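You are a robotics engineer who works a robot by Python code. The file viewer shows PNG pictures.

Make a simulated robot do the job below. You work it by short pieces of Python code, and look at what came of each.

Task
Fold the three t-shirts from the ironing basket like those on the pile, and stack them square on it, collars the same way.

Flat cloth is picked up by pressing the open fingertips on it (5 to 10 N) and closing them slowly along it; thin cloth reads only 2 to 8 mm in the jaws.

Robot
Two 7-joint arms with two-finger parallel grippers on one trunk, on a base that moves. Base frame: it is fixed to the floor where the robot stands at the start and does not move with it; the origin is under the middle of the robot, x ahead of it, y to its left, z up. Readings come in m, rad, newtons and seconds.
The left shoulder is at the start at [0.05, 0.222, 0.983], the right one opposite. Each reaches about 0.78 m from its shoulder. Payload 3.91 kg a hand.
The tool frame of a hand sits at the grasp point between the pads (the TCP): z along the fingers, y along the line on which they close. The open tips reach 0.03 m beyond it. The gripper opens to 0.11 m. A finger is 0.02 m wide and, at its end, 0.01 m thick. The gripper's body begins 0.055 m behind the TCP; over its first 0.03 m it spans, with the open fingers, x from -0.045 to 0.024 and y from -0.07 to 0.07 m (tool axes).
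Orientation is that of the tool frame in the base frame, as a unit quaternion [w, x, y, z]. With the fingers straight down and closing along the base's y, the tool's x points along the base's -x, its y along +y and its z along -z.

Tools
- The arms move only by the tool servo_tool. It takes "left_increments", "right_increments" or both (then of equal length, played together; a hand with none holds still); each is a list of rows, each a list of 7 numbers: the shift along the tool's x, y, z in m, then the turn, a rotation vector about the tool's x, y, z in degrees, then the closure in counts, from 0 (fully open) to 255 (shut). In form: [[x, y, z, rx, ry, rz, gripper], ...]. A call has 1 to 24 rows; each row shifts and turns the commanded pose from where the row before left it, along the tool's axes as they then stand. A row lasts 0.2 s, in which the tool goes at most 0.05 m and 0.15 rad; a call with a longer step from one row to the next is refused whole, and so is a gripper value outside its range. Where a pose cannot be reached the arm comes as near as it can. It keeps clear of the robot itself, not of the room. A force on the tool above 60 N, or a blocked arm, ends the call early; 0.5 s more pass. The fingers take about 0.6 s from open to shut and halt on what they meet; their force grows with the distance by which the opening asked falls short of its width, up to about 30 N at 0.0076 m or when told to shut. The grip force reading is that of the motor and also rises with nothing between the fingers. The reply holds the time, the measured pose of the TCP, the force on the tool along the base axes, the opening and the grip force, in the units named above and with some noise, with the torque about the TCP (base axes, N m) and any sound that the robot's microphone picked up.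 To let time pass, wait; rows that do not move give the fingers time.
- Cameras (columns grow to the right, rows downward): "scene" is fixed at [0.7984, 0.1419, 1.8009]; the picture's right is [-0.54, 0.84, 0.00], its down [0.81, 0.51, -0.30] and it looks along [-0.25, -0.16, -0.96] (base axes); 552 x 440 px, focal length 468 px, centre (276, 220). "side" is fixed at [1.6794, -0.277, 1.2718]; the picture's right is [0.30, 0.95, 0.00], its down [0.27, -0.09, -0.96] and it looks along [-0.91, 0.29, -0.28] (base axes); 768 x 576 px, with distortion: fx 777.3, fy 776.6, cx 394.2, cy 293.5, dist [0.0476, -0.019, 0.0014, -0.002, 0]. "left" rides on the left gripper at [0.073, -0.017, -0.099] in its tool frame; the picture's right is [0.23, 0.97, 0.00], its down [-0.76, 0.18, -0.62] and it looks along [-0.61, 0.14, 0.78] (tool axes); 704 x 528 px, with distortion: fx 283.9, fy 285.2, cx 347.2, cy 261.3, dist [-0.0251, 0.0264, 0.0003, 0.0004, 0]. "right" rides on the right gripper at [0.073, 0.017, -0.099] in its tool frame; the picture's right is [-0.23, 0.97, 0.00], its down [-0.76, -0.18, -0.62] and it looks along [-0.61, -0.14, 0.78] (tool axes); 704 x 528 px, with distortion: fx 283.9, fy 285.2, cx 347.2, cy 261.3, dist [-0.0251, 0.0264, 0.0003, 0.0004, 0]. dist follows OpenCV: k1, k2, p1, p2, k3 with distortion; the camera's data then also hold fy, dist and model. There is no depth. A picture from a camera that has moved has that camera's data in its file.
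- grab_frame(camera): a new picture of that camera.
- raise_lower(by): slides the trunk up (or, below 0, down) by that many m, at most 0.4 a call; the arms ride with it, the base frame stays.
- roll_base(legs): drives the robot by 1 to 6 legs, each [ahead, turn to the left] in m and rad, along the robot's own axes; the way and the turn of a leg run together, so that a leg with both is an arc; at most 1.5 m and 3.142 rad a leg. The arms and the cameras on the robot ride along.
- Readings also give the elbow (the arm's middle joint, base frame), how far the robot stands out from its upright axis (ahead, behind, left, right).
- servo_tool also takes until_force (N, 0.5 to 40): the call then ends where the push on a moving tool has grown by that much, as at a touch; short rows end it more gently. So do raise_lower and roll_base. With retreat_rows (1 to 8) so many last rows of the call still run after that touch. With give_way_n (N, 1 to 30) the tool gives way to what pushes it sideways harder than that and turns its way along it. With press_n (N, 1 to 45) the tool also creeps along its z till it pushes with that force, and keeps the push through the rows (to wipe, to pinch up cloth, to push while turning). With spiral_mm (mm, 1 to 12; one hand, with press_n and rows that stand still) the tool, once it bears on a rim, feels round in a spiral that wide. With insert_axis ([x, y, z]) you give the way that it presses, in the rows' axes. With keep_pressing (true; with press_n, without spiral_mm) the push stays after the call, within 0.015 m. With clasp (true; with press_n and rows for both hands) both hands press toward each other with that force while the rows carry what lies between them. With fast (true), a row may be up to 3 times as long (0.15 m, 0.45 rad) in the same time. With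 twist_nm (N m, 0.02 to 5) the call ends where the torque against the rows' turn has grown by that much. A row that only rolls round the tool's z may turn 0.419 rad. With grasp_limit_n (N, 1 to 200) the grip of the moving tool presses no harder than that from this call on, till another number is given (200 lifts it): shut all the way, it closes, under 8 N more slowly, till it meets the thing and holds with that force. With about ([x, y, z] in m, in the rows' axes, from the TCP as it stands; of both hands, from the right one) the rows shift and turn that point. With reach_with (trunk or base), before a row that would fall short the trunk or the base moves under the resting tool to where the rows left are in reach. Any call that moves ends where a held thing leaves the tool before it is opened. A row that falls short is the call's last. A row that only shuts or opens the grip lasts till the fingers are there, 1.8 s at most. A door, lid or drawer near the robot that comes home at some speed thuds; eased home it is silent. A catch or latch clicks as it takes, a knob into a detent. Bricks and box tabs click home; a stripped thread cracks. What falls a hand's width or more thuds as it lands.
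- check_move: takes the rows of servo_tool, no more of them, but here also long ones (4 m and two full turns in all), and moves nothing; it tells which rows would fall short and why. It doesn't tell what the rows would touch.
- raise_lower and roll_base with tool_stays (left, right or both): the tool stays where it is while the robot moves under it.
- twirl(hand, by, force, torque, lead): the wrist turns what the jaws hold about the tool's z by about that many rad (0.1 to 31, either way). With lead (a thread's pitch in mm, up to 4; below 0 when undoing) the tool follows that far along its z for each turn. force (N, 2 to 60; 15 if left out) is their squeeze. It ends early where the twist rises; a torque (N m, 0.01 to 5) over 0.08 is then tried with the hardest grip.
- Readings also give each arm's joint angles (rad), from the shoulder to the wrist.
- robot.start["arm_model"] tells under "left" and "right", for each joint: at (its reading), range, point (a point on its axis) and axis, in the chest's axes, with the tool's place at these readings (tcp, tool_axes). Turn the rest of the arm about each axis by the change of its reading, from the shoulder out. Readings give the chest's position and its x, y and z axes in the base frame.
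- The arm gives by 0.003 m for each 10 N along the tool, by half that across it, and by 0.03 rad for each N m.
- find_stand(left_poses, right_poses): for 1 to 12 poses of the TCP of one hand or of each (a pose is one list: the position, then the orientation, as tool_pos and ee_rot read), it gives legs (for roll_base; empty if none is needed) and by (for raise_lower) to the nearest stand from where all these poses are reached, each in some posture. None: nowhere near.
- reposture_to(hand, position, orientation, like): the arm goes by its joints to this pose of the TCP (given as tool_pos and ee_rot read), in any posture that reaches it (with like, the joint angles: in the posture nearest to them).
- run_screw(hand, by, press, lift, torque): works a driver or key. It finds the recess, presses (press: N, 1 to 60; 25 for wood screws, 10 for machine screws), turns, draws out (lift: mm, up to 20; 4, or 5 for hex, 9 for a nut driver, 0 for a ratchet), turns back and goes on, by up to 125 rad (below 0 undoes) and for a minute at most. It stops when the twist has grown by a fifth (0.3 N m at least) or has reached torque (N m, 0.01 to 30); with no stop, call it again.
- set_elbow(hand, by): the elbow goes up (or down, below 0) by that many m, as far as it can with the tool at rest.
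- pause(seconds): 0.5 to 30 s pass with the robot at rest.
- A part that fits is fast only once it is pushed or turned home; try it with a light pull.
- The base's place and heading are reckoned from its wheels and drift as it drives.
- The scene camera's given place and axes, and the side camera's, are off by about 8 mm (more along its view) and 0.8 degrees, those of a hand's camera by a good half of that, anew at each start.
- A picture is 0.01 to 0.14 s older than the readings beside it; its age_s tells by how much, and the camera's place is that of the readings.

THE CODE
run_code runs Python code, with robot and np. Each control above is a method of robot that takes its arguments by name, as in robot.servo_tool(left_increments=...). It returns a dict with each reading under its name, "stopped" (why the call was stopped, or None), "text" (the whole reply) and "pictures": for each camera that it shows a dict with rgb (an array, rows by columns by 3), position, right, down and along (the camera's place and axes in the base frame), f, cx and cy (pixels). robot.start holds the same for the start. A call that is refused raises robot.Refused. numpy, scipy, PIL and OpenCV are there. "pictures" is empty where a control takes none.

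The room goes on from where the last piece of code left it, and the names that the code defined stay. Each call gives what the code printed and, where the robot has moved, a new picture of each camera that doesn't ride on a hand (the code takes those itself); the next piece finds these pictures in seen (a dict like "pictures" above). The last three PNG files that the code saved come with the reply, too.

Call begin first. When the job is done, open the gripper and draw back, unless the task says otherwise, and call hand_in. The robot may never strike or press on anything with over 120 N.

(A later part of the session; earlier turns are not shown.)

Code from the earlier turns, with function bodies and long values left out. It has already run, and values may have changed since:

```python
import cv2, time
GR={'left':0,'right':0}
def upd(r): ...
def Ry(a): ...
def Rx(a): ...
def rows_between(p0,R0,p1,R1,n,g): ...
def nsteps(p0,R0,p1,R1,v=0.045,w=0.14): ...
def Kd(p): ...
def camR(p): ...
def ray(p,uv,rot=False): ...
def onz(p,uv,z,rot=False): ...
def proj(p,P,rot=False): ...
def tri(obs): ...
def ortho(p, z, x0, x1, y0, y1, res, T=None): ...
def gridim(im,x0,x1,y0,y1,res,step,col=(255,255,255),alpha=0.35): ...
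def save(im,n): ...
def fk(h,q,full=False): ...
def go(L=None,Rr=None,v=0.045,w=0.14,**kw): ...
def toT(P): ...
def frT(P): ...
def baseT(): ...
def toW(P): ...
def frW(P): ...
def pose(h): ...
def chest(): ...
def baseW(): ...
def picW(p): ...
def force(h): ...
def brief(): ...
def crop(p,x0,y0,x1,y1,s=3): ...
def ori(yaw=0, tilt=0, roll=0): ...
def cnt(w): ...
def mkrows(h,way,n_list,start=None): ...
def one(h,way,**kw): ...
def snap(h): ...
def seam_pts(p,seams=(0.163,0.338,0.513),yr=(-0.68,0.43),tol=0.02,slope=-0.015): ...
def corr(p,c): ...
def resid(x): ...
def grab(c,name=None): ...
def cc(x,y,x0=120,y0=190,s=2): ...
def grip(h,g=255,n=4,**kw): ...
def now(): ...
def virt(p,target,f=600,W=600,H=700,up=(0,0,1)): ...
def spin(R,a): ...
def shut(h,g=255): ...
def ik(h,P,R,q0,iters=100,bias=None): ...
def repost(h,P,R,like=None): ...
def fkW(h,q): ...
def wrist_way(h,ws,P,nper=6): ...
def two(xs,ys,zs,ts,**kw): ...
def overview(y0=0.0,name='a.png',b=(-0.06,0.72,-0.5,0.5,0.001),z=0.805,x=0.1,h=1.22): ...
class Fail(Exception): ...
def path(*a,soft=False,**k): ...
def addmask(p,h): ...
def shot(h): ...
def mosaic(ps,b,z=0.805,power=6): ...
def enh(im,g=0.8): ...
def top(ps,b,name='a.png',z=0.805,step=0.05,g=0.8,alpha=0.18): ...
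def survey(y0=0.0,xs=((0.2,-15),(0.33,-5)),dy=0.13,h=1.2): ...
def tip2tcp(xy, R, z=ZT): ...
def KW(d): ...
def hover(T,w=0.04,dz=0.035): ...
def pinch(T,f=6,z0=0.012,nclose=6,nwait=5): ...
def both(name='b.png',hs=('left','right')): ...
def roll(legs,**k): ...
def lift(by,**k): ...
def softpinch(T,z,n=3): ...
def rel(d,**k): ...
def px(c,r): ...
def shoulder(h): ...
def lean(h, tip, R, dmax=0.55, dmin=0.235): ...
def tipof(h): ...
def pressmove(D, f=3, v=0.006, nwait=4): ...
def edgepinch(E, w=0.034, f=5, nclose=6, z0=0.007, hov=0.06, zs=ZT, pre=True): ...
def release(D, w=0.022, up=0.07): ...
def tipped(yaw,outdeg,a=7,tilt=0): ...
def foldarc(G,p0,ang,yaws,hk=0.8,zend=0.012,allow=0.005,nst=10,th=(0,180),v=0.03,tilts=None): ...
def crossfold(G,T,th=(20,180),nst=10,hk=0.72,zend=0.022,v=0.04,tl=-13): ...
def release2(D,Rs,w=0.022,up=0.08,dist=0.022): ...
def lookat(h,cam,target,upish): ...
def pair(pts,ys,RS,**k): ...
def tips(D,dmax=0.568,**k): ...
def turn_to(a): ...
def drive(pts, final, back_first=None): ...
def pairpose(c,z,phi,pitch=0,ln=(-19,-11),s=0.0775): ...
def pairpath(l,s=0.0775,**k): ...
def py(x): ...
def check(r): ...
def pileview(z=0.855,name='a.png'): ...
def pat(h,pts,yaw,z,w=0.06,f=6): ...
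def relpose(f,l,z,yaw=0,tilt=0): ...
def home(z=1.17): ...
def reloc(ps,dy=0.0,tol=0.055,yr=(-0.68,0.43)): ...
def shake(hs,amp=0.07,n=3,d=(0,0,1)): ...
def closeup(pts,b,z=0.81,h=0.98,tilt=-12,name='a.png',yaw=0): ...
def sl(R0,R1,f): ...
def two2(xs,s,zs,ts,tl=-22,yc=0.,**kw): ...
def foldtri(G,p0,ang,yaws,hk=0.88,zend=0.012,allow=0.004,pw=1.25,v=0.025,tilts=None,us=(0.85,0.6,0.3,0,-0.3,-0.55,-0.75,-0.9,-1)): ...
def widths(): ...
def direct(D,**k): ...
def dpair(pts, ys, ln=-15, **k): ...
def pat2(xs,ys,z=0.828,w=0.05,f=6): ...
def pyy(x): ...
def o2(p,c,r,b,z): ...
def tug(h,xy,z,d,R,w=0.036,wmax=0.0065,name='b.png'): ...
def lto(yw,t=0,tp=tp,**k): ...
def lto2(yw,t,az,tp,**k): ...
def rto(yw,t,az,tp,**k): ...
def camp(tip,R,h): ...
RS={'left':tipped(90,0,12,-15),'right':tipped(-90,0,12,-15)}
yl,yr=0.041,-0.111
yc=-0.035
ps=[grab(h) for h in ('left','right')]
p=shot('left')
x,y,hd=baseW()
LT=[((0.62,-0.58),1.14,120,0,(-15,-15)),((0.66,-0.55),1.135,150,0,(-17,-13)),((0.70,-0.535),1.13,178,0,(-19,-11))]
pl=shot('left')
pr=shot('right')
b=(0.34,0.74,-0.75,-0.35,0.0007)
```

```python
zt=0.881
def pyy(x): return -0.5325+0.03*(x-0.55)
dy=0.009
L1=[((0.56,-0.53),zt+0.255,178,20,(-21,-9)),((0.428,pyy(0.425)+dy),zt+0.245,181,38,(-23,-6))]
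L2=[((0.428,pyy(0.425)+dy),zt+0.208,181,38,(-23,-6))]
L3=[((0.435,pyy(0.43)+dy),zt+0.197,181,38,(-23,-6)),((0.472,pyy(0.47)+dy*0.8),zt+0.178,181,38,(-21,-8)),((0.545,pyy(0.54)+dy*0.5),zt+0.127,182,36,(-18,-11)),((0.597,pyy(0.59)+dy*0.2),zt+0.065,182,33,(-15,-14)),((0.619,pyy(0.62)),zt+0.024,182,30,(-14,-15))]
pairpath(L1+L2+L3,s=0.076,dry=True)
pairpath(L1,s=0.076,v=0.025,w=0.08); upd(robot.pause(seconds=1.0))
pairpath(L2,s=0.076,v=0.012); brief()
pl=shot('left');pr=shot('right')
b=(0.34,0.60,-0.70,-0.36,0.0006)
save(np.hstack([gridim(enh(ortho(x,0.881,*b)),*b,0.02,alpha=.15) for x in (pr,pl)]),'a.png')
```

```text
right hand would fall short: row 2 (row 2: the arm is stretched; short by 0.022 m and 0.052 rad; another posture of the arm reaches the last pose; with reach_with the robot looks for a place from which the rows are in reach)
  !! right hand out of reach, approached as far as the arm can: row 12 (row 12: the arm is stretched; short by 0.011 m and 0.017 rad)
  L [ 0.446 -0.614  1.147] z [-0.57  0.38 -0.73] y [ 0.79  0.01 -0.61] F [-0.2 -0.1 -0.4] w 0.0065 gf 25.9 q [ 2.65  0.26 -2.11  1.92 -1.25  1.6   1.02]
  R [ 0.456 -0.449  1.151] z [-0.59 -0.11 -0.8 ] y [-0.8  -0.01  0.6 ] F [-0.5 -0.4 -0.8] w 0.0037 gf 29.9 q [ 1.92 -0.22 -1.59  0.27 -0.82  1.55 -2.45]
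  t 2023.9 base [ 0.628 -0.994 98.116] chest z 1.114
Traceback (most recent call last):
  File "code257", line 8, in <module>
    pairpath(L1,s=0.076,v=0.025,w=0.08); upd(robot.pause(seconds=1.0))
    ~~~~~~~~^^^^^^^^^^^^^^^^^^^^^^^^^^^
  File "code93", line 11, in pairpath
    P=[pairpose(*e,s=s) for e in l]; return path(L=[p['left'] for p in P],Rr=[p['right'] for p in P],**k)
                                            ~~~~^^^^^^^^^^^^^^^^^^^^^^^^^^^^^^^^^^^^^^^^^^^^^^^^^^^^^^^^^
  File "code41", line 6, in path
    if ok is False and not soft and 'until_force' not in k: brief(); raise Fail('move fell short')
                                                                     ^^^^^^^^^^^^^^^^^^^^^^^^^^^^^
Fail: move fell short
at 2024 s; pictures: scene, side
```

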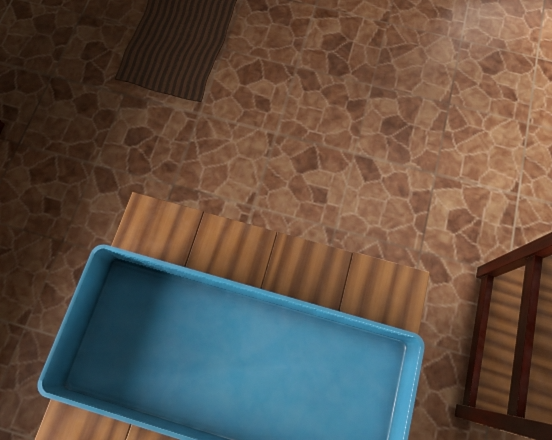

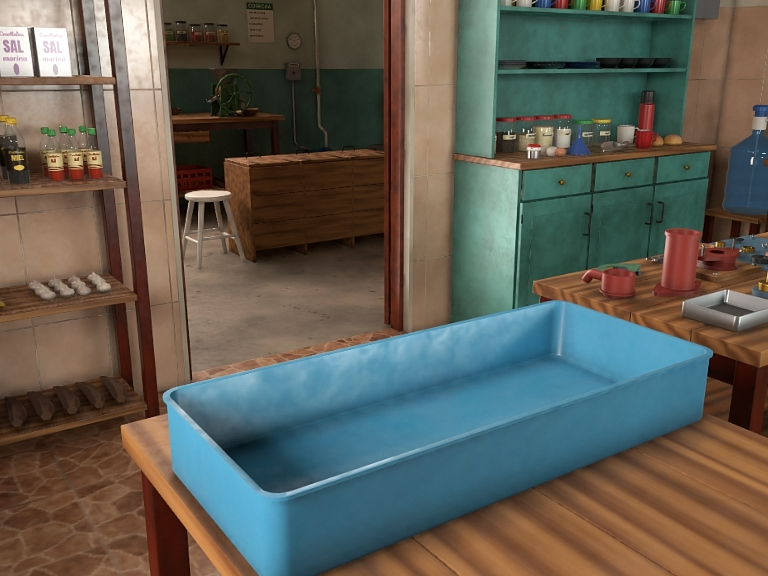

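```python
pl=shot('left');pr=shot('right')
save(np.hstack([cv2.resize(enh(p['rgb'][::-1,::-1][200:528,150:550],0.7),None,fx=1.6,fy=1.6,interpolation=cv2.INTER_CUBIC) for p in (pr,pl)]),'a.png')
lift(0.07,tool_stays='both'); brief()
L1=[((0.428,pyy(0.425)+dy),zt+0.235,181,38,(-25,-4))]
pairpath(L1+L2+L3,s=0.076,dry=True)
```

```text
L [ 0.448 -0.613  1.148] z [-0.57  0.38 -0.73] y [ 0.79  0.   -0.61] F [ 0.8  0.  -1.6] w 0.0065 gf 26.2 q [ 2.56  0.2  -2.18  2.03 -1.34  1.48  1.19]
  R [ 0.456 -0.449  1.148] z [-0.59 -0.11 -0.8 ] y [-0.8  -0.01  0.59] F [ 0.3 -0.3 -0.8] w 0.0037 gf 30.0 q [ 1.82 -0.05 -1.64  0.64 -0.84  1.33 -2.38]
  t 2027.7 base [ 0.628 -0.994 98.116] chest z 1.1835
every row is in reach
at 2028 s; pictures: scene, side, a.png
```

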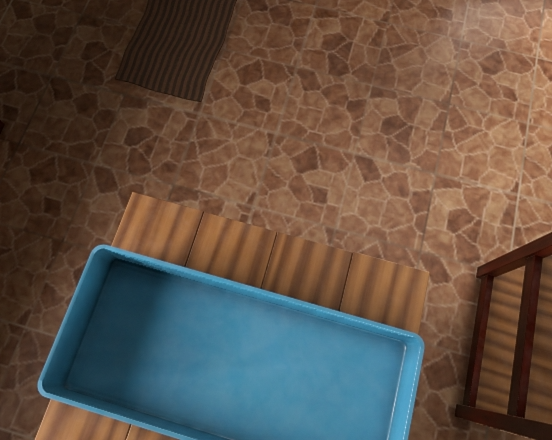

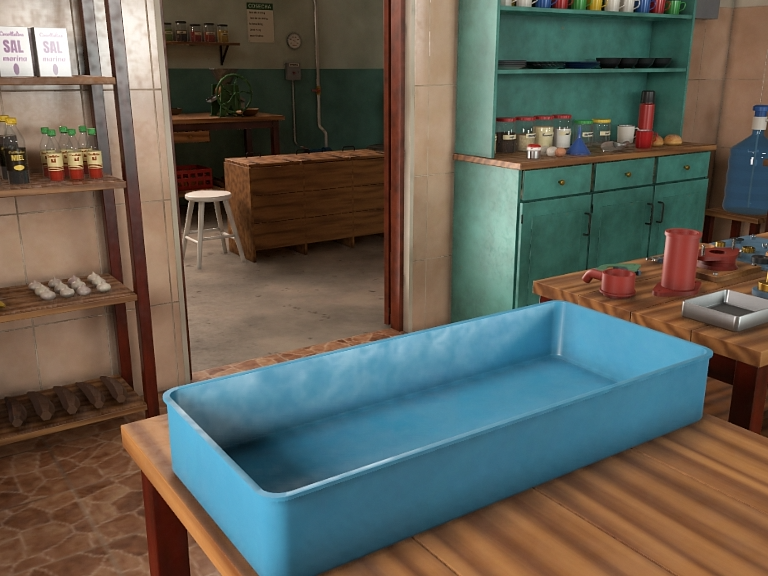

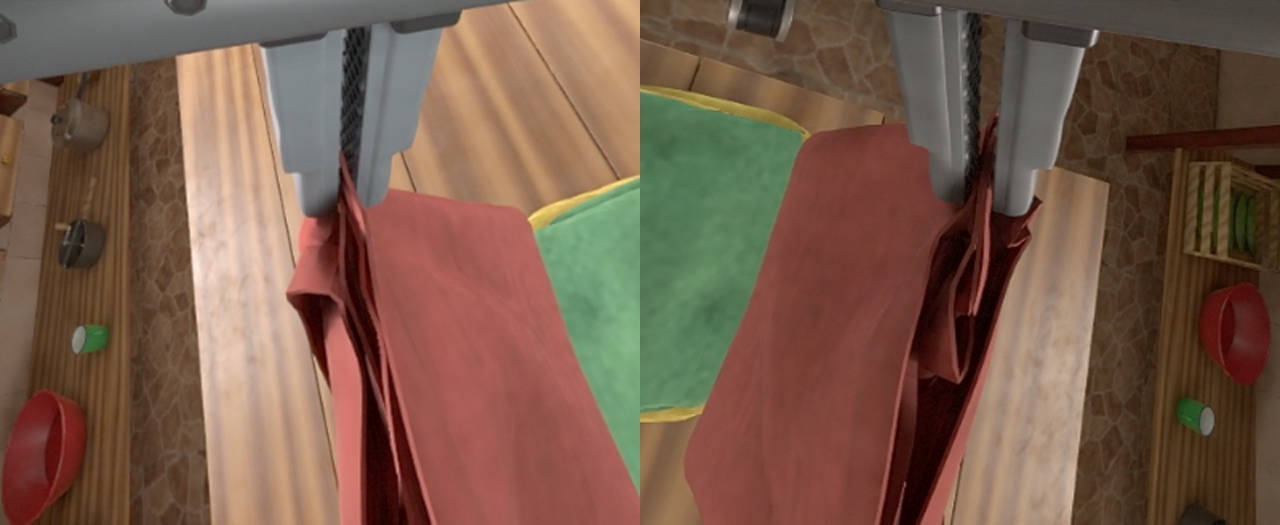

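```python
pairpath(L1+[((0.428,pyy(0.425)+dy),zt+0.212,181,38,(-23,-6))],s=0.076,v=0.012); print(widths())
pl=shot('left');pr=shot('right')
b=(0.34,0.60,-0.70,-0.36,0.0006)
save(np.hstack([gridim(enh(ortho(x,0.881,*b)),*b,0.02,alpha=.15) for x in (pr,pl)]),'a.png')
```

```text
(0.0065, 0.0037)
at 2030 s; pictures: scene, side, a.png
```

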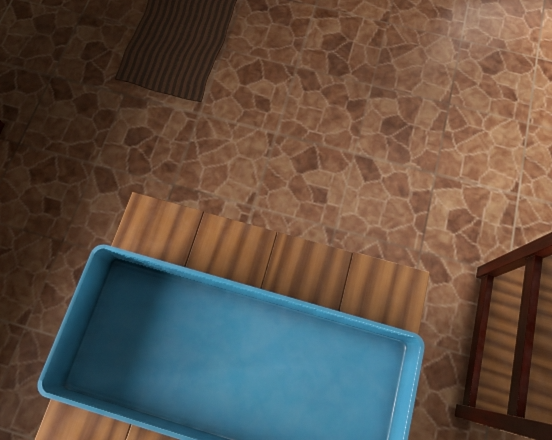

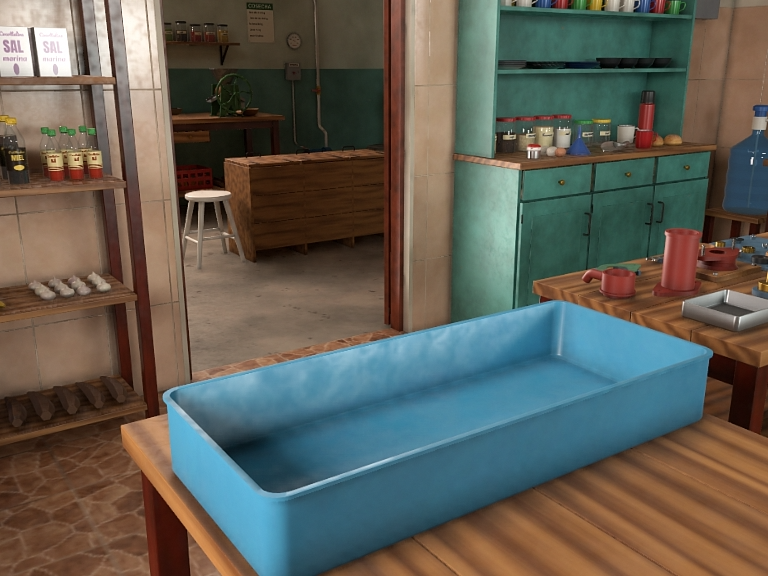

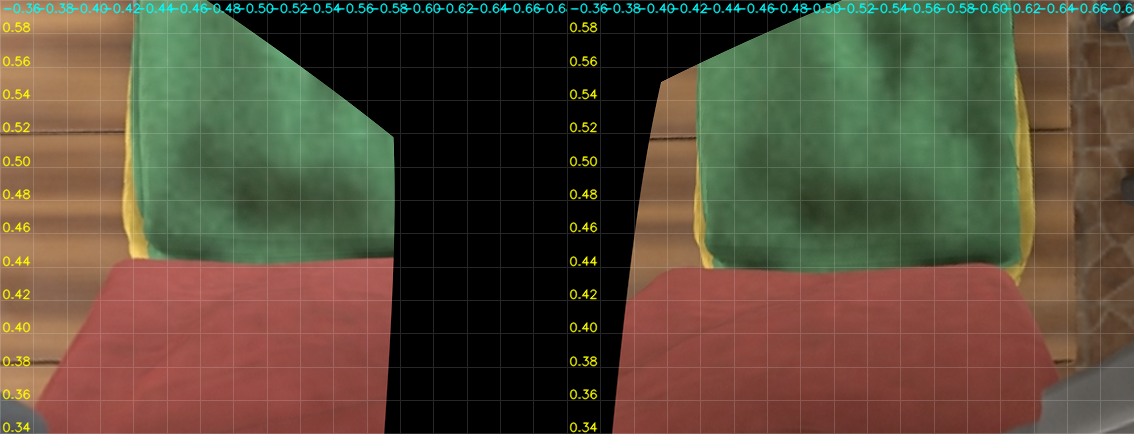

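```python
dy=0.001
L3=[((0.434,pyy(0.43)+dy),zt+0.216,181,38,(-23,-6)),((0.436,pyy(0.43)+dy),zt+0.202,181,38,(-23,-6)),((0.477,pyy(0.47)+dy),zt+0.181,181,38,(-21,-8)),((0.549,pyy(0.54)+dy),zt+0.129,182,36,(-18,-11)),((0.602,pyy(0.59)),zt+0.066,182,33,(-15,-14)),((0.625,pyy(0.62)),zt+0.024,182,30,(-14,-15))]
pairpath(L3[:1],s=0.076,v=0.005); upd(robot.pause(seconds=0.5))
pairpath(L3[1:],s=0.076,v=0.015,w=0.05); brief()
pl=shot('left');pr=shot('right')
save(np.hstack([enh(p['rgb'][::-1,::-1][170:,:]) for p in (pr,pl)]),'a.png')
```

```text
L [ 0.642 -0.613  0.931] z [-0.49  0.23 -0.84] y [ 0.87  0.03 -0.5 ] F [-0.   0.4 -0.7] w 0.0065 gf 26.4 q [ 1.7  -0.34 -2.03  1.41 -1.6   1.62  1.54]
  R [ 0.638 -0.447  0.931] z [-0.47 -0.28 -0.84] y [-0.87 -0.03  0.5 ] F [-0.2 -0.5  0.7] w 0.0039 gf 29.4 q [ 1.48  0.38 -1.78  0.94 -0.9   1.27 -2.71]
  t 2036.6 base [ 0.628 -0.994 98.116] chest z 1.1882
at 2037 s; pictures: scene, side, a.png
```

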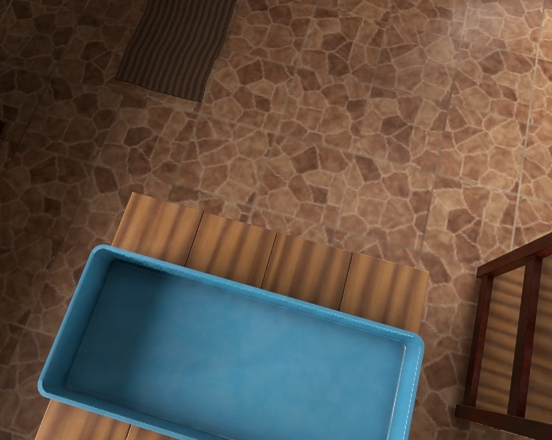

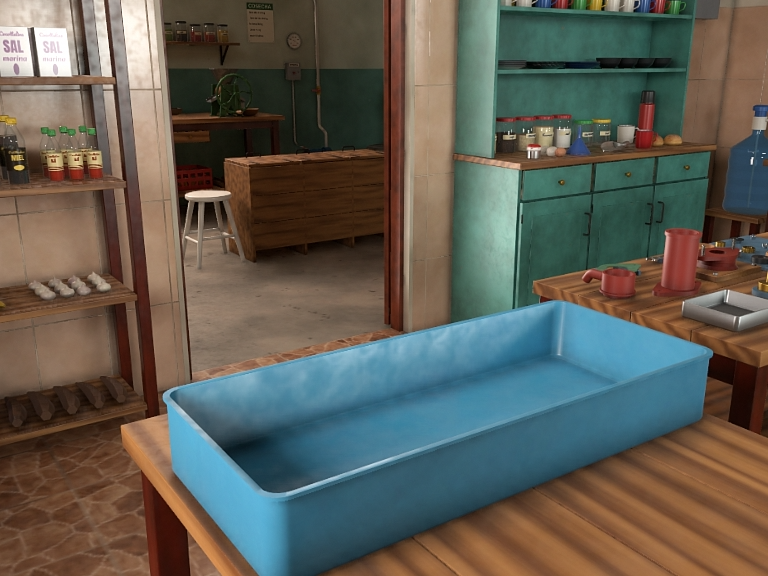

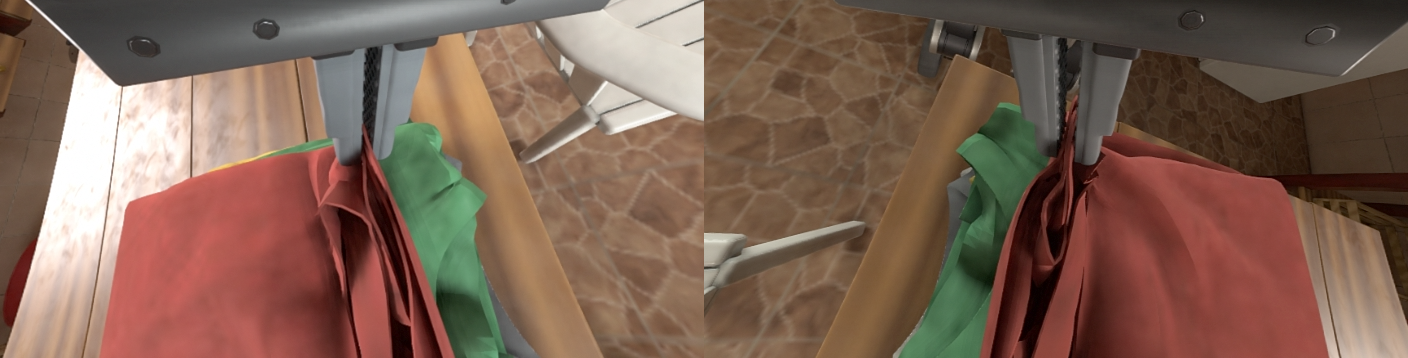

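```python
shut(['left','right'],cnt(0.024))
pairpath([((0.65,pyy(0.65)),zt+0.024,182,30,(-14,-15)),((0.675,pyy(0.67)),zt+0.025,182,28,(-14,-15)),((0.686,pyy(0.68)),zt+0.045,182,25,(-14,-15)),((0.67,pyy(0.66)),zt+0.15,178,15,(-17,-13))],s=0.076,v=[0.008,0.01,0.015,0.04])
path(L=[([0.55,-0.65,1.1],ori(200,-5),0)],Rr=[([0.68,-0.49,1.1],ori(90,-5),0)],w=0.145)
path(L=[([0.45,-0.63,1.12],ori(140,-5),0)],w=0.145)
def pileview2(z=0.90,yc=-0.533,name='a.png'):
    path(L=[([0.28,-0.70,1.12],ori(110,0),0)],Rr=[([0.56,yc-0.015,z+0.235],ori(92,-12),0)],w=0.145);upd(robot.pause(seconds=0.5));p=shot('right')
    path(Rr=[([0.58,yc-0.135,z+0.115],ori(85,20)),([0.555,yc-0.145,z+0.07],ori(85,30))],soft=True);upd(robot.pause(seconds=0.5));pa=grab('right')
    b=(0.38,0.73,yc-0.175,yc+0.175,0.0006)
    im=gridim(enh(ortho(p,z,*b)),*b,0.05,alpha=.2)
    va=virt(pa,[0.55,yc-0.04,z-0.03],f=500,W=700,H=im.shape[0])
    save(np.hstack([im,enh(va['rgb'])]),name); return p,pa
p_,pa=pileview2(0.902)
```

```text
at 2050 s; pictures: scene, side, a.png
```

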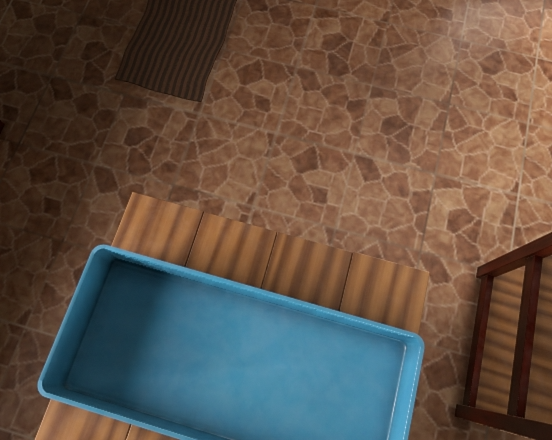

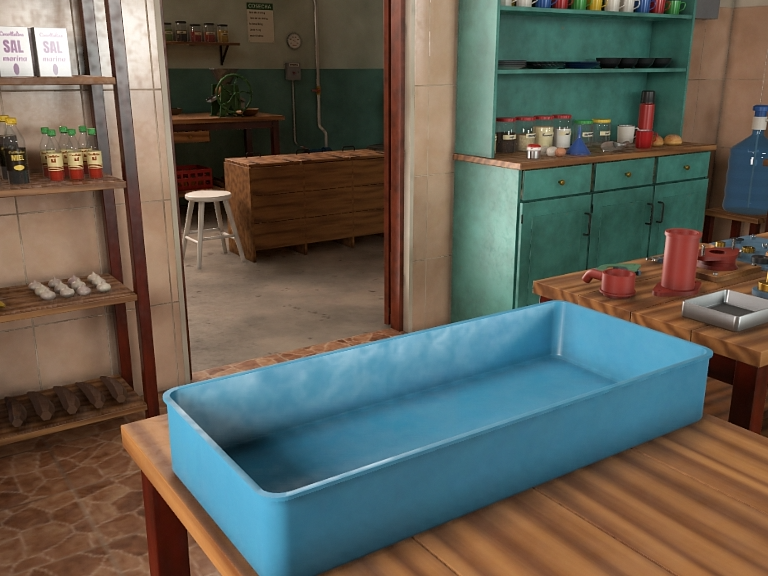

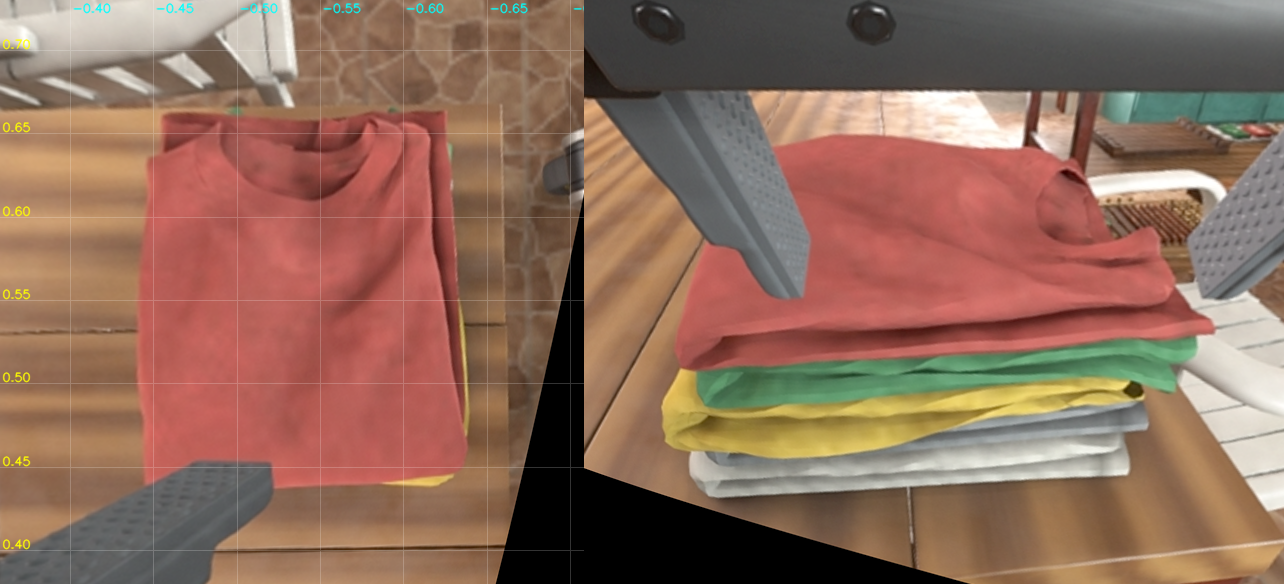

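```python
path(Rr=[([0.62,-0.545,1.025],ori(90,-10),0)]); upd(robot.pause(seconds=0.5)); pb=shot('right')
path(Rr=[([0.71,-0.54,1.02],ori(135,-5),0)]); upd(robot.pause(seconds=0.5)); pc=shot('right')
b=(0.55,0.70,-0.655,-0.415,0.0003)
va=virt(pc,[0.635,-0.535,0.90],f=600,W=800,H=450,up=(-1,0,0.3))
save(np.vstack([gridim(enh(ortho(pb,0.903,*b),0.7),*b,0.02,alpha=.15)[:,:800],enh(va['rgb'],0.7)]),'a.png')
```

```text
at 2054 s; pictures: scene, side, a.png
```

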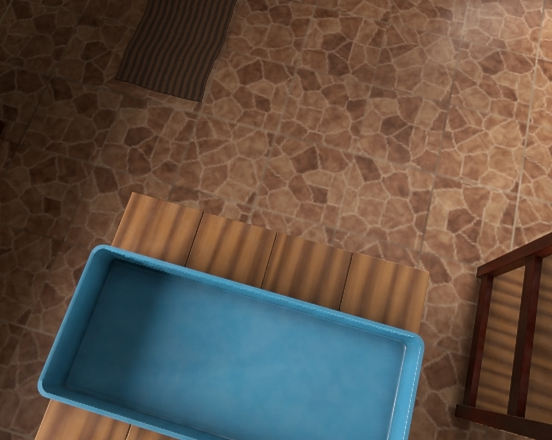

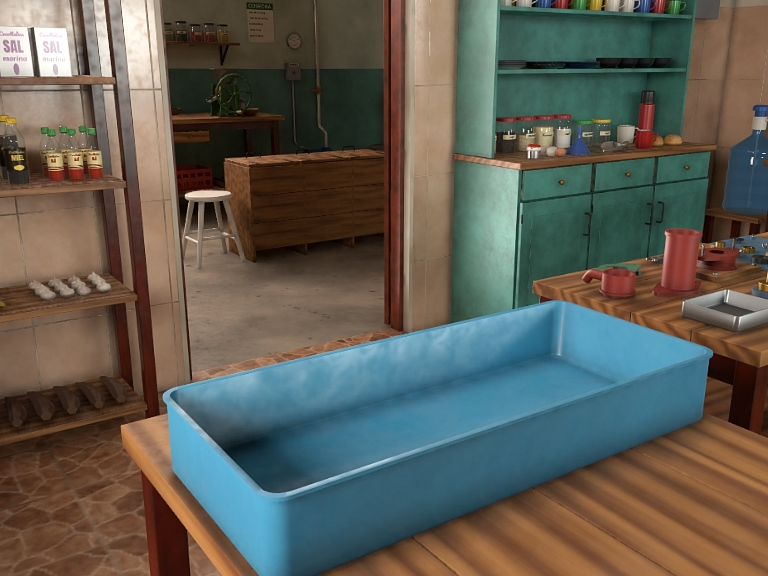

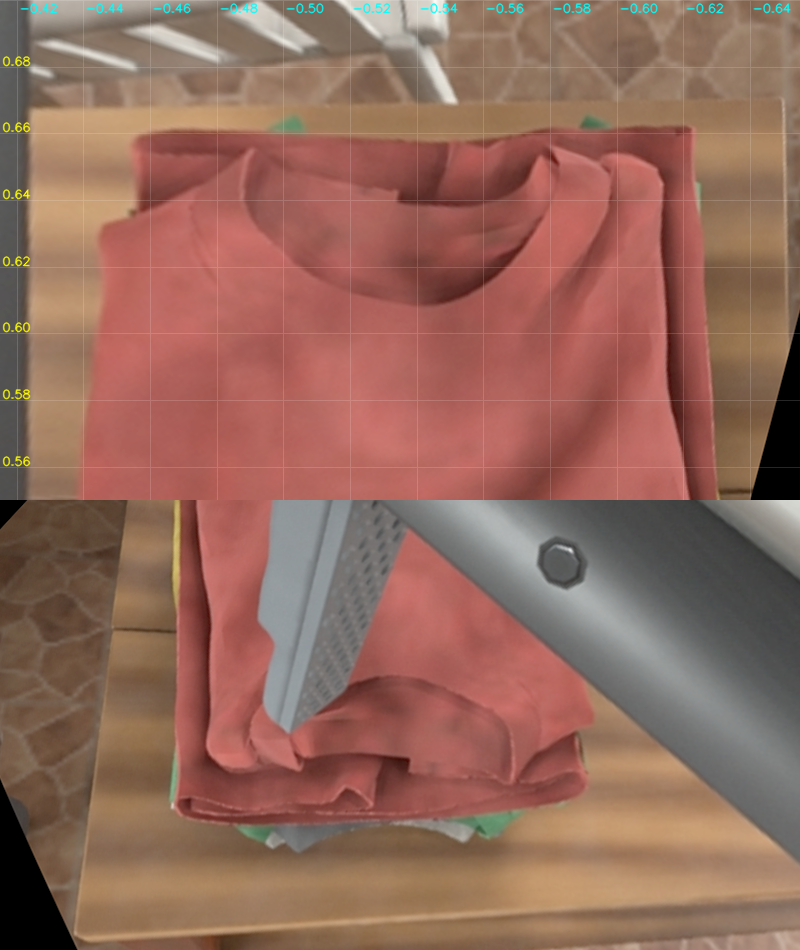

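```python
for (c,r),(u,v),n in [((250,149),(513,282),'neck far'),((550,147),(301,270),'neck near'),((100,227),(594,224),'sh far'),((655,165),(212,260),'sh near'),((693,128),(176,312),'hem near'),((135,140),(586,290),'hem far'),((430,304),(385,176),'front neck'),((398,202),(408,258),'back')]:
    uv=np.ravel(o2(pb,c,r,b,0.903)); print(n,tri([(pb,uv,0),(va,(u,v),0)]))
```

```text
neck far (array([ 0.658, -0.485,  0.894]), [0.0006806748059586023, 0.0006806748059585355])
neck near (array([ 0.656, -0.578,  0.901]), [0.0016155297187186557, 0.001615529718718854])
sh far (array([ 0.632, -0.444,  0.902]), [0.0003419039834484068, 0.0003419039834483739])
sh near (array([ 0.652, -0.611,  0.898]), [0.0007984535554799592, 0.0007984535554799305])
hem near (array([ 0.667, -0.625,  0.881]), [0.0009591480327946457, 0.0009591480327947214])
hem far (array([ 0.661, -0.449,  0.893]), [0.0002142975143506829, 0.0002142975143507059])
front neck (array([ 0.609, -0.541,  0.895]), [0.0016301818474088218, 0.0016301818474088769])
back (array([ 0.643, -0.528,  0.882]), [0.0005890727777174365, 0.0005890727777173704])
at 2054 s; pictures: none, as the robot has not moved
```

```python
tug('right',(0.630,-0.467),0.8955,(0.018,0.001),ori(90,0,0),w=0.036,name='b.png')
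path(Rr=[([0.62,-0.545,1.025],ori(90,-10),0)]); upd(robot.pause(seconds=0.5)); pb=shot('right')
save(gridim(enh(ortho(pb,0.9,*b),0.7),*b,0.02,alpha=.15),'a.png')
```

```text
right w 0.0022 [ 0.63  -0.466  0.896] [-0.5  0.  -0.1]
[-0.  -0.1  0.7]
at 2063 s; pictures: scene, side, b.png, a.png
```

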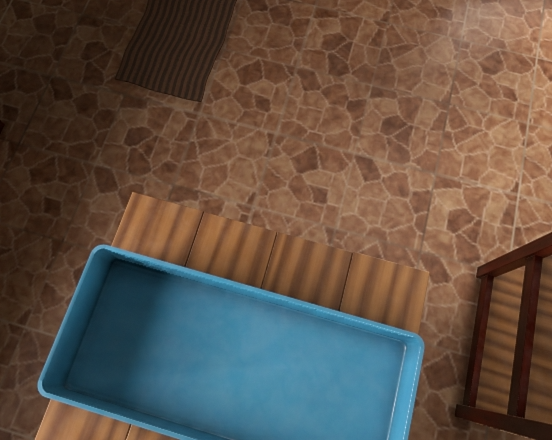

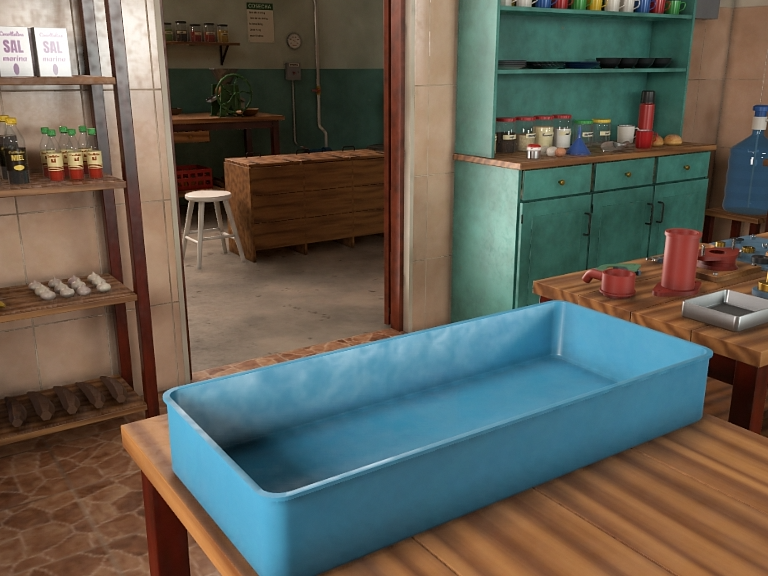

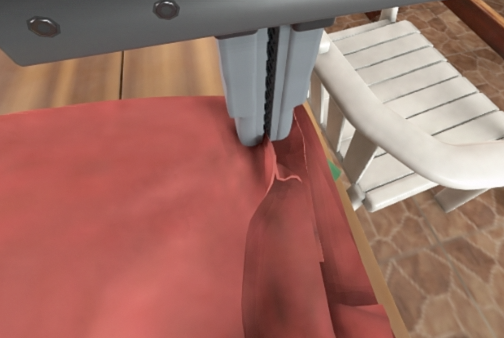

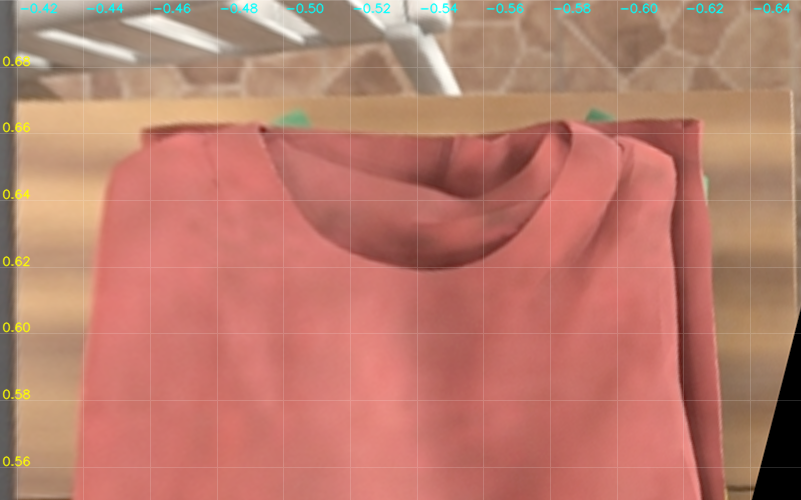

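```python
tug('right',(0.644,-0.604),0.8915,(0.008,-0.012),ori(75,0,0),w=0.034,name='b.png')
path(Rr=[([0.62,-0.545,1.025],ori(90,-10),0)]); upd(robot.pause(seconds=0.5)); pb=shot('right')
save(gridim(enh(ortho(pb,0.897,*b),0.7),*b,0.02,alpha=.15),'a.png')
```

```text
right w 0.0019 [ 0.644 -0.604  0.891] [-0.1  0.7  0.2]
[-0.3  1.6  0.7]
at 2072 s; pictures: scene, side, b.png, a.png
```

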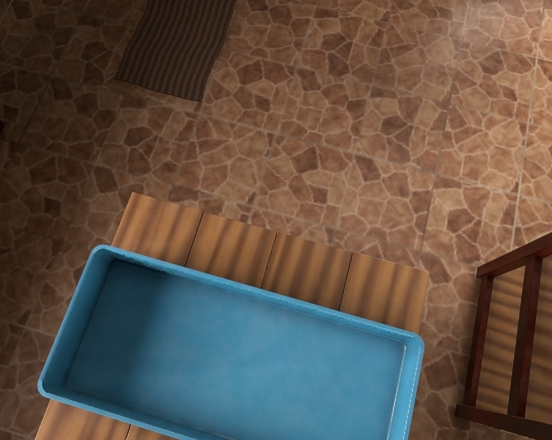

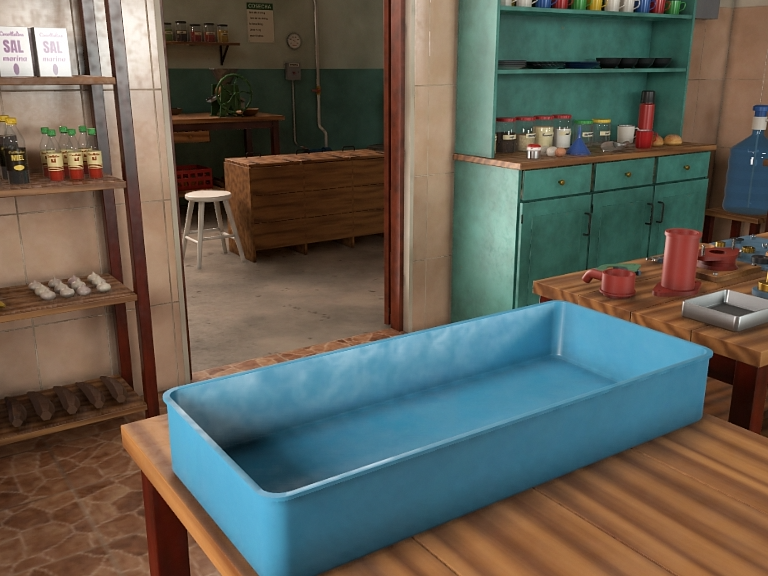

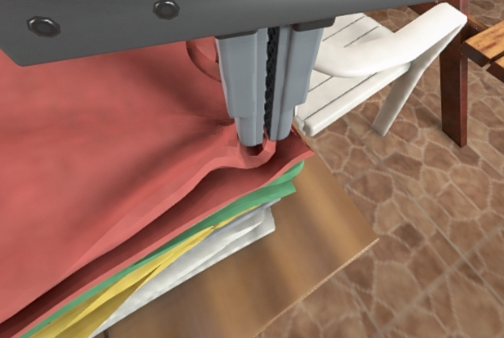

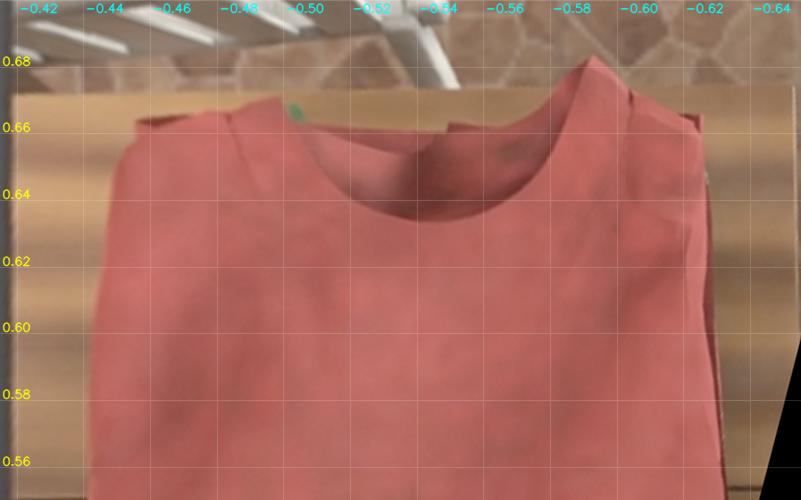

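```python
tips({'right':[([0.55,-0.47,0.97],ori(92,0),cnt(0.05))]},w=0.145)
pat('right',[(0.53,-0.462),(0.61,-0.468),(0.61,-0.607),(0.53,-0.61)],92,0.902,w=0.05,f=5)
path(Rr=[([0.62,-0.63,1.05],ori(95,-5),0),([0.78,-0.63,1.08],ori(95,-5),0)])
tips({'left':[([0.38,-0.61,1.03],ori(150,0),cnt(0.04)),([0.46,-0.59,0.96],ori(180,0))]},w=0.145)
pat('left',[(0.466,-0.59),(0.464,-0.535),(0.463,-0.48)],180,0.905,w=0.04,f=5)
path(L=[([0.42,-0.60,1.08],ori(140,-5),0)],w=0.145)
p_,pa=pileview2(0.90)
```

```text
[ 0.53  -0.461  0.884] [-1.   0.1  1.4]
[ 0.61  -0.466  0.883] [0.4 0.6 2. ]
[ 0.612 -0.608  0.881] [-0.5  0.6  1.5]
[ 0.53  -0.611  0.882] [0.5 0.8 0.8]
[ 0.465 -0.59   0.885] [0.5 0.2 2.4]
[ 0.463 -0.535  0.885] [-0.5  0.   2.3]
[ 0.462 -0.481  0.887] [-0.2 -0.8  1. ]
at 2114 s; pictures: scene, side, a.png
```

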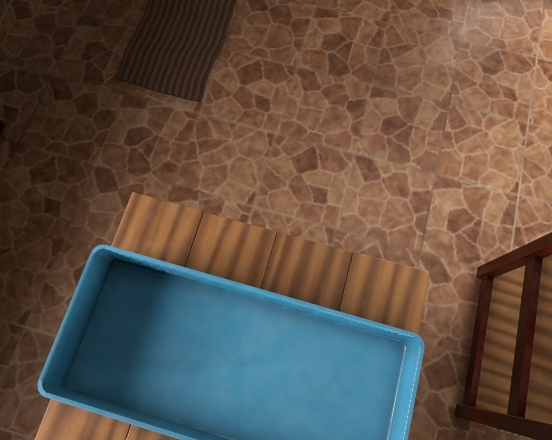

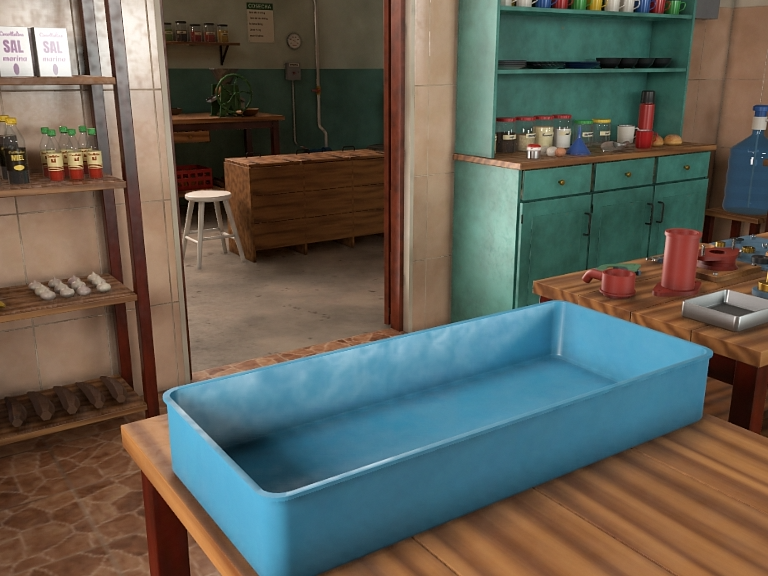

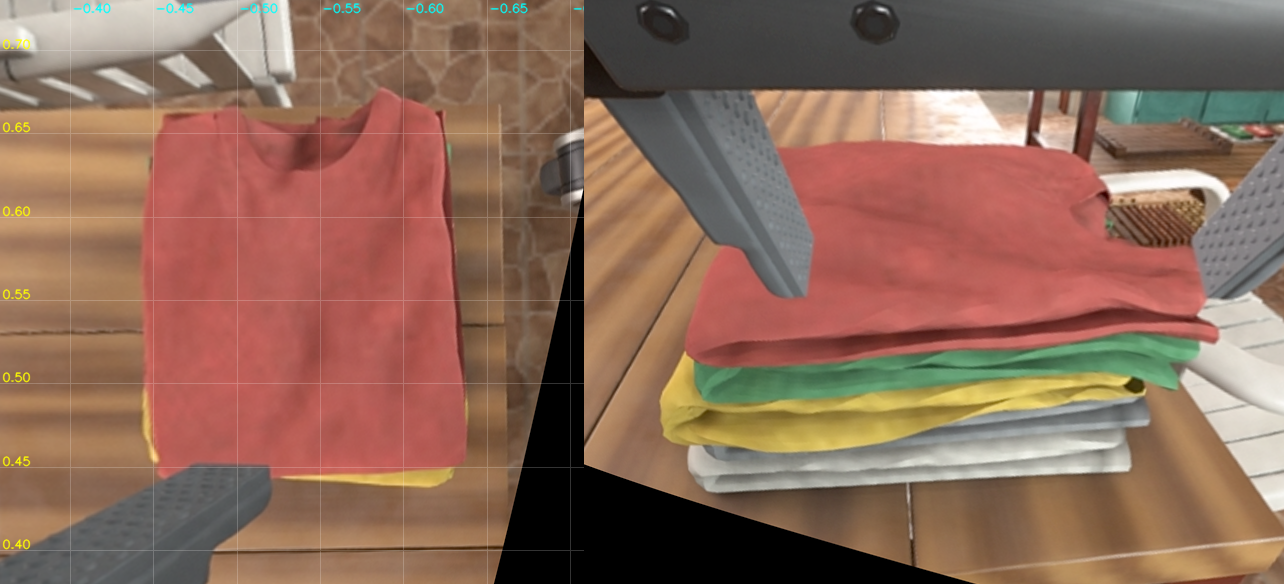

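```python
path(Rr=[([0.62,-0.66,1.05],ori(95,0),0),([0.76,-0.55,0.99],ori(135,10),0)],soft=True); upd(robot.pause(seconds=0.5)); p1=grab('right')
path(Rr=[([0.76,-0.66,1.08],ori(100,0),0)],soft=True)
print(path(L=[([0.30,-0.62,1.03],ori(70,10),0),([0.33,-0.56,0.95],ori(65,25),0)],dry=True))
path(L=[([0.30,-0.62,1.03],ori(70,10),0),([0.33,-0.56,0.95],ori(65,25),0)],soft=True); upd(robot.pause(seconds=0.5)); p2=grab('left')
v1=virt(p1,[0.64,-0.535,0.86],f=550,W=650,H=520); v2=virt(p2,[0.47,-0.535,0.85],f=550,W=650,H=520)
save(enh(np.hstack([v1['rgb'],v2['rgb']]),0.8),'a.png'); print(p1['position'],p2['position'])
```

```text
every row is in reach
None
[ 0.808 -0.621  1.072] [ 0.298 -0.662  1.005]
at 2121 s; pictures: scene, side, a.png
```

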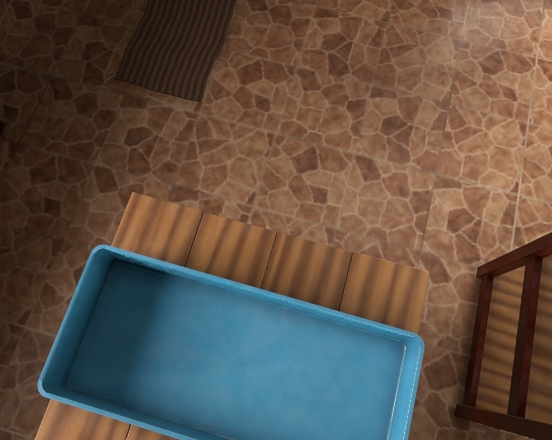

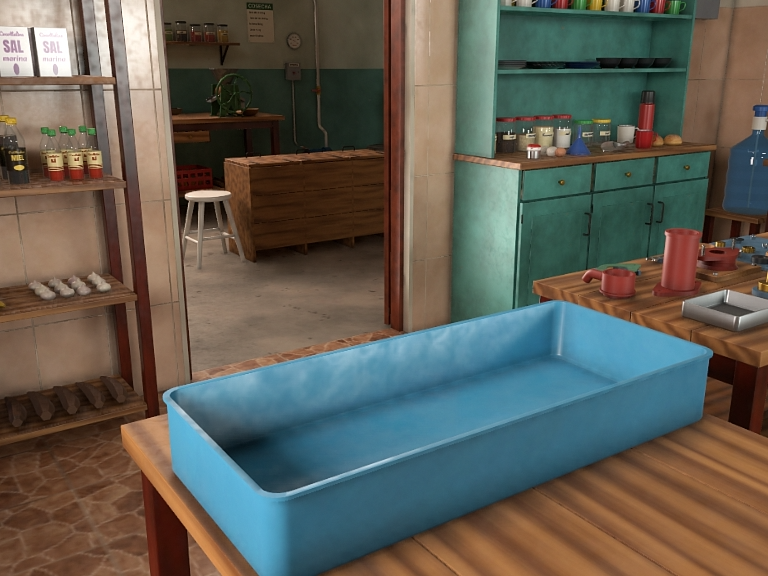

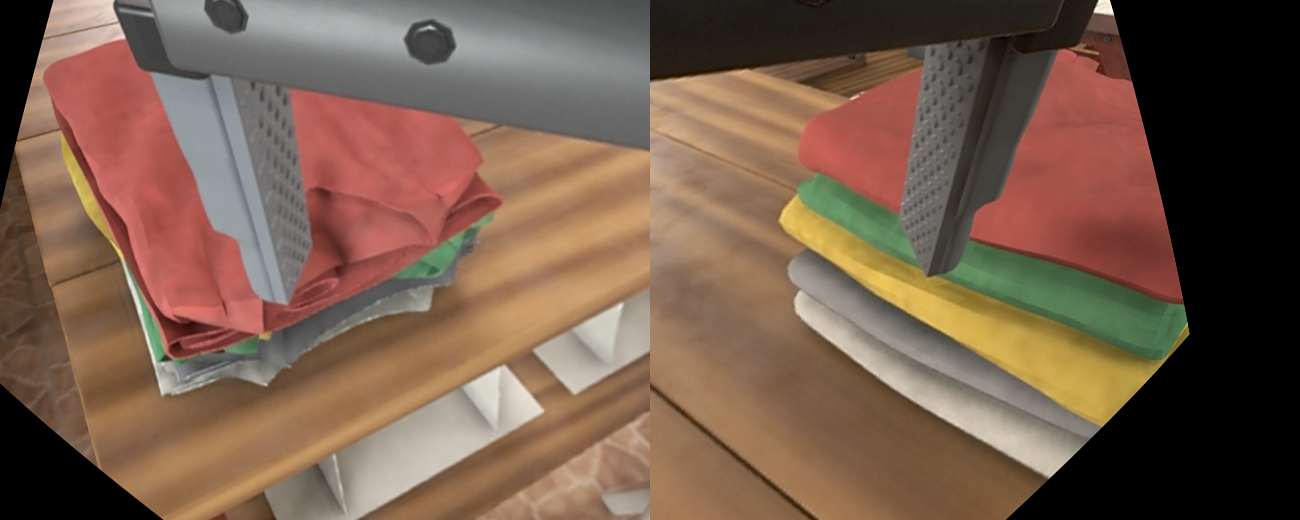

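```python
vs_=virt(pa,[0.55,-0.533-0.04,0.90-0.03],f=500,W=700,H=584)
print('white collar-end near corner',tri([(v1,(163,395),0),(vs_,(546,470),0)]))
print('red hem near corner',tri([(v1,(172,358),0),(vs_,(634,341),0)]))
print('red fold near corner',tri([(v1,(45,75),0),(vs_,(103,350),0)]))
for n,uv,z in [('white fold near',(110,478),0.806),('grey fold near',(122,452),0.822),('yellow',(80,425),0.84),('green',(110,385),0.865)]:
    print(n,onz(vs_,np.array([uv],float),z))
for n,uv,z in [('white far fold',(145,305),0.808),('grey',(138,268),0.824),('yellow',(130,218),0.845),('green',(148,190),0.866),('red',(148,150),0.887)]:
    print(n,onz(v2,np.array([uv],float),z))
```

```text
white collar-end near corner (array([ 0.642, -0.637,  0.801]), [0.0033105329220223527, 0.0033105329220222937])
red hem near corner (array([ 0.672, -0.624,  0.873]), [0.002750097334216281, 0.002750097334216177])
red fold near corner (array([ 0.449, -0.634,  0.892]), [0.0008490142840632205, 0.0008490142840631472])
white fold near [[ 0.428 -0.629  0.806]]
grey fold near [[ 0.437 -0.627  0.822]]
yellow [[ 0.422 -0.625  0.84 ]]
green [[ 0.443 -0.626  0.865]]
white far fold [[ 0.424 -0.446  0.808]]
grey [[ 0.432 -0.435  0.824]]
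yellow [[ 0.443 -0.42   0.845]]
green [[ 0.448 -0.437  0.866]]
red [[ 0.452 -0.437  0.887]]
at 2121 s; pictures: none, as the robot has not moved
```

```python
def softedge(h,pin,outdeg,R,z,w=0.034,n=5):
    N=np.array([np.cos(np.radians(outdeg)),np.sin(np.radians(outdeg)),0]); C=np.array([*pin,0.])+N*w/2
    tips({h:[(C+[0,0,z+0.05],R,cnt(w)),(C+[0,0,z],R)]},v=[0.04,0.012],w=0.145); print('F',force(h).round(1))
    s=pose(h)[1].T@(-N*(w/2-0.003))/n; g0=GR[h]
    rows=[[*map(float,s),0,0,0,min(255.,g0+(255-g0)*(i+1)/n)] for i in range(n)]+[[0,0,0,0,0,0,255]]*2; GR[h]=255
    r=upd(robot.servo_tool(**{h+'_increments':rows})); check(r); print(h,tipof(h),r[h+'_width'],r[h+'_grip_force'],force(h).round(1))
path(L=[([0.38,-0.58,1.02],ori(90,0),cnt(0.036))],w=0.145)
softedge('left',(0.469,-0.54),180,tipped(90,180,8),0.8855,w=0.036)
rel({'left':[0,0,0.008]},v=0.005); print(widths())
both('a.png',hs=('left',));
```

```text
F [ 0.3 -0.9  0.3]
left [ 0.467 -0.54   0.886] 0.0038 28.8 [-1.3  0.2  0.8]
(0.0038, 0.11)
at 2129 s; pictures: scene, side, a.png
```

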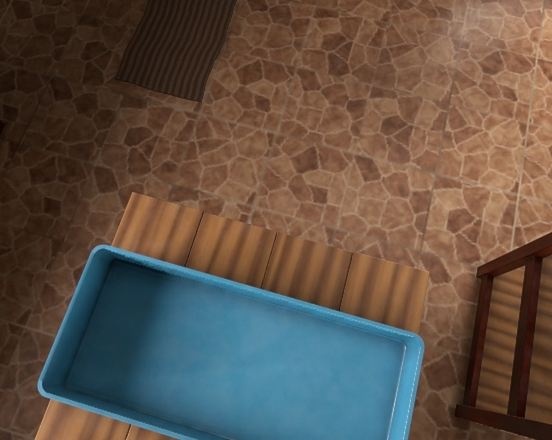

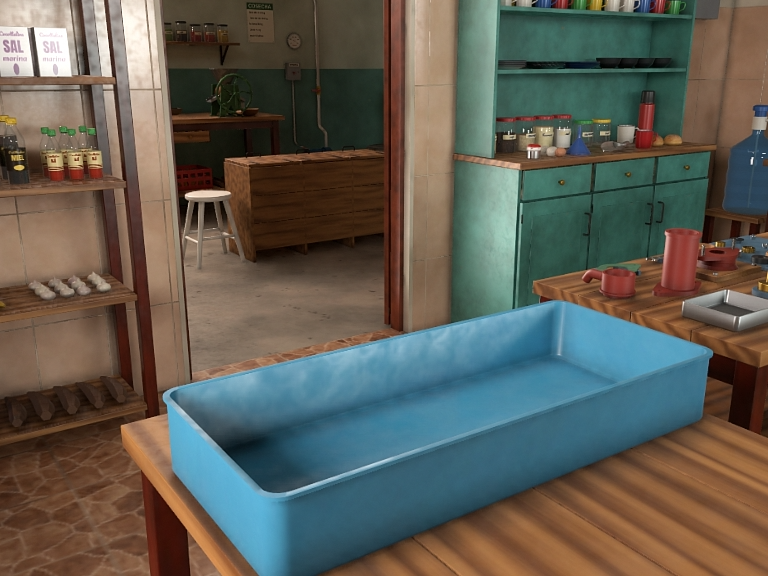

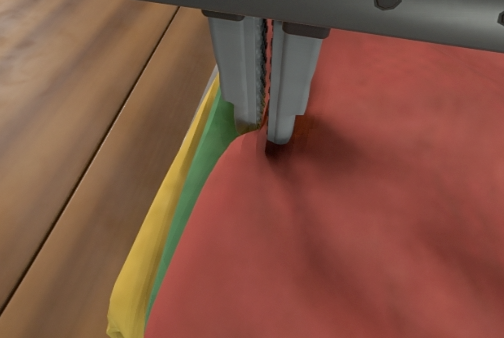

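```python
path(Rr=[([0.69,-0.56,1.03],ori(100,-10),0)]); upd(robot.pause(seconds=0.5))
b=(0.58,0.70,-0.655,-0.415,0.0004); ims=[gridim(enh(ortho(shot('right'),0.888,*b),0.7),*b,0.02,alpha=.25)]
for dx in (-0.009,-0.008):
    rel({'left':[dx,0.001,0]},v=0.003); upd(robot.pause(seconds=0.5)); print(tipof('left'),widths(),force('left').round(1))
    ims.append(gridim(enh(ortho(shot('right'),0.888,*b),0.7),*b,0.02,alpha=.25))
save(np.vstack(ims),'a.png'); both('b.png',hs=('left',));
```

```text
[ 0.459 -0.541  0.894] (0.0038, 0.11) [ 0.4 -0.7  0. ]
[ 0.45  -0.539  0.894] (0.0038, 0.11) [ 1.2 -0.3  0.9]
at 2136 s; pictures: scene, side, a.png, b.png
```

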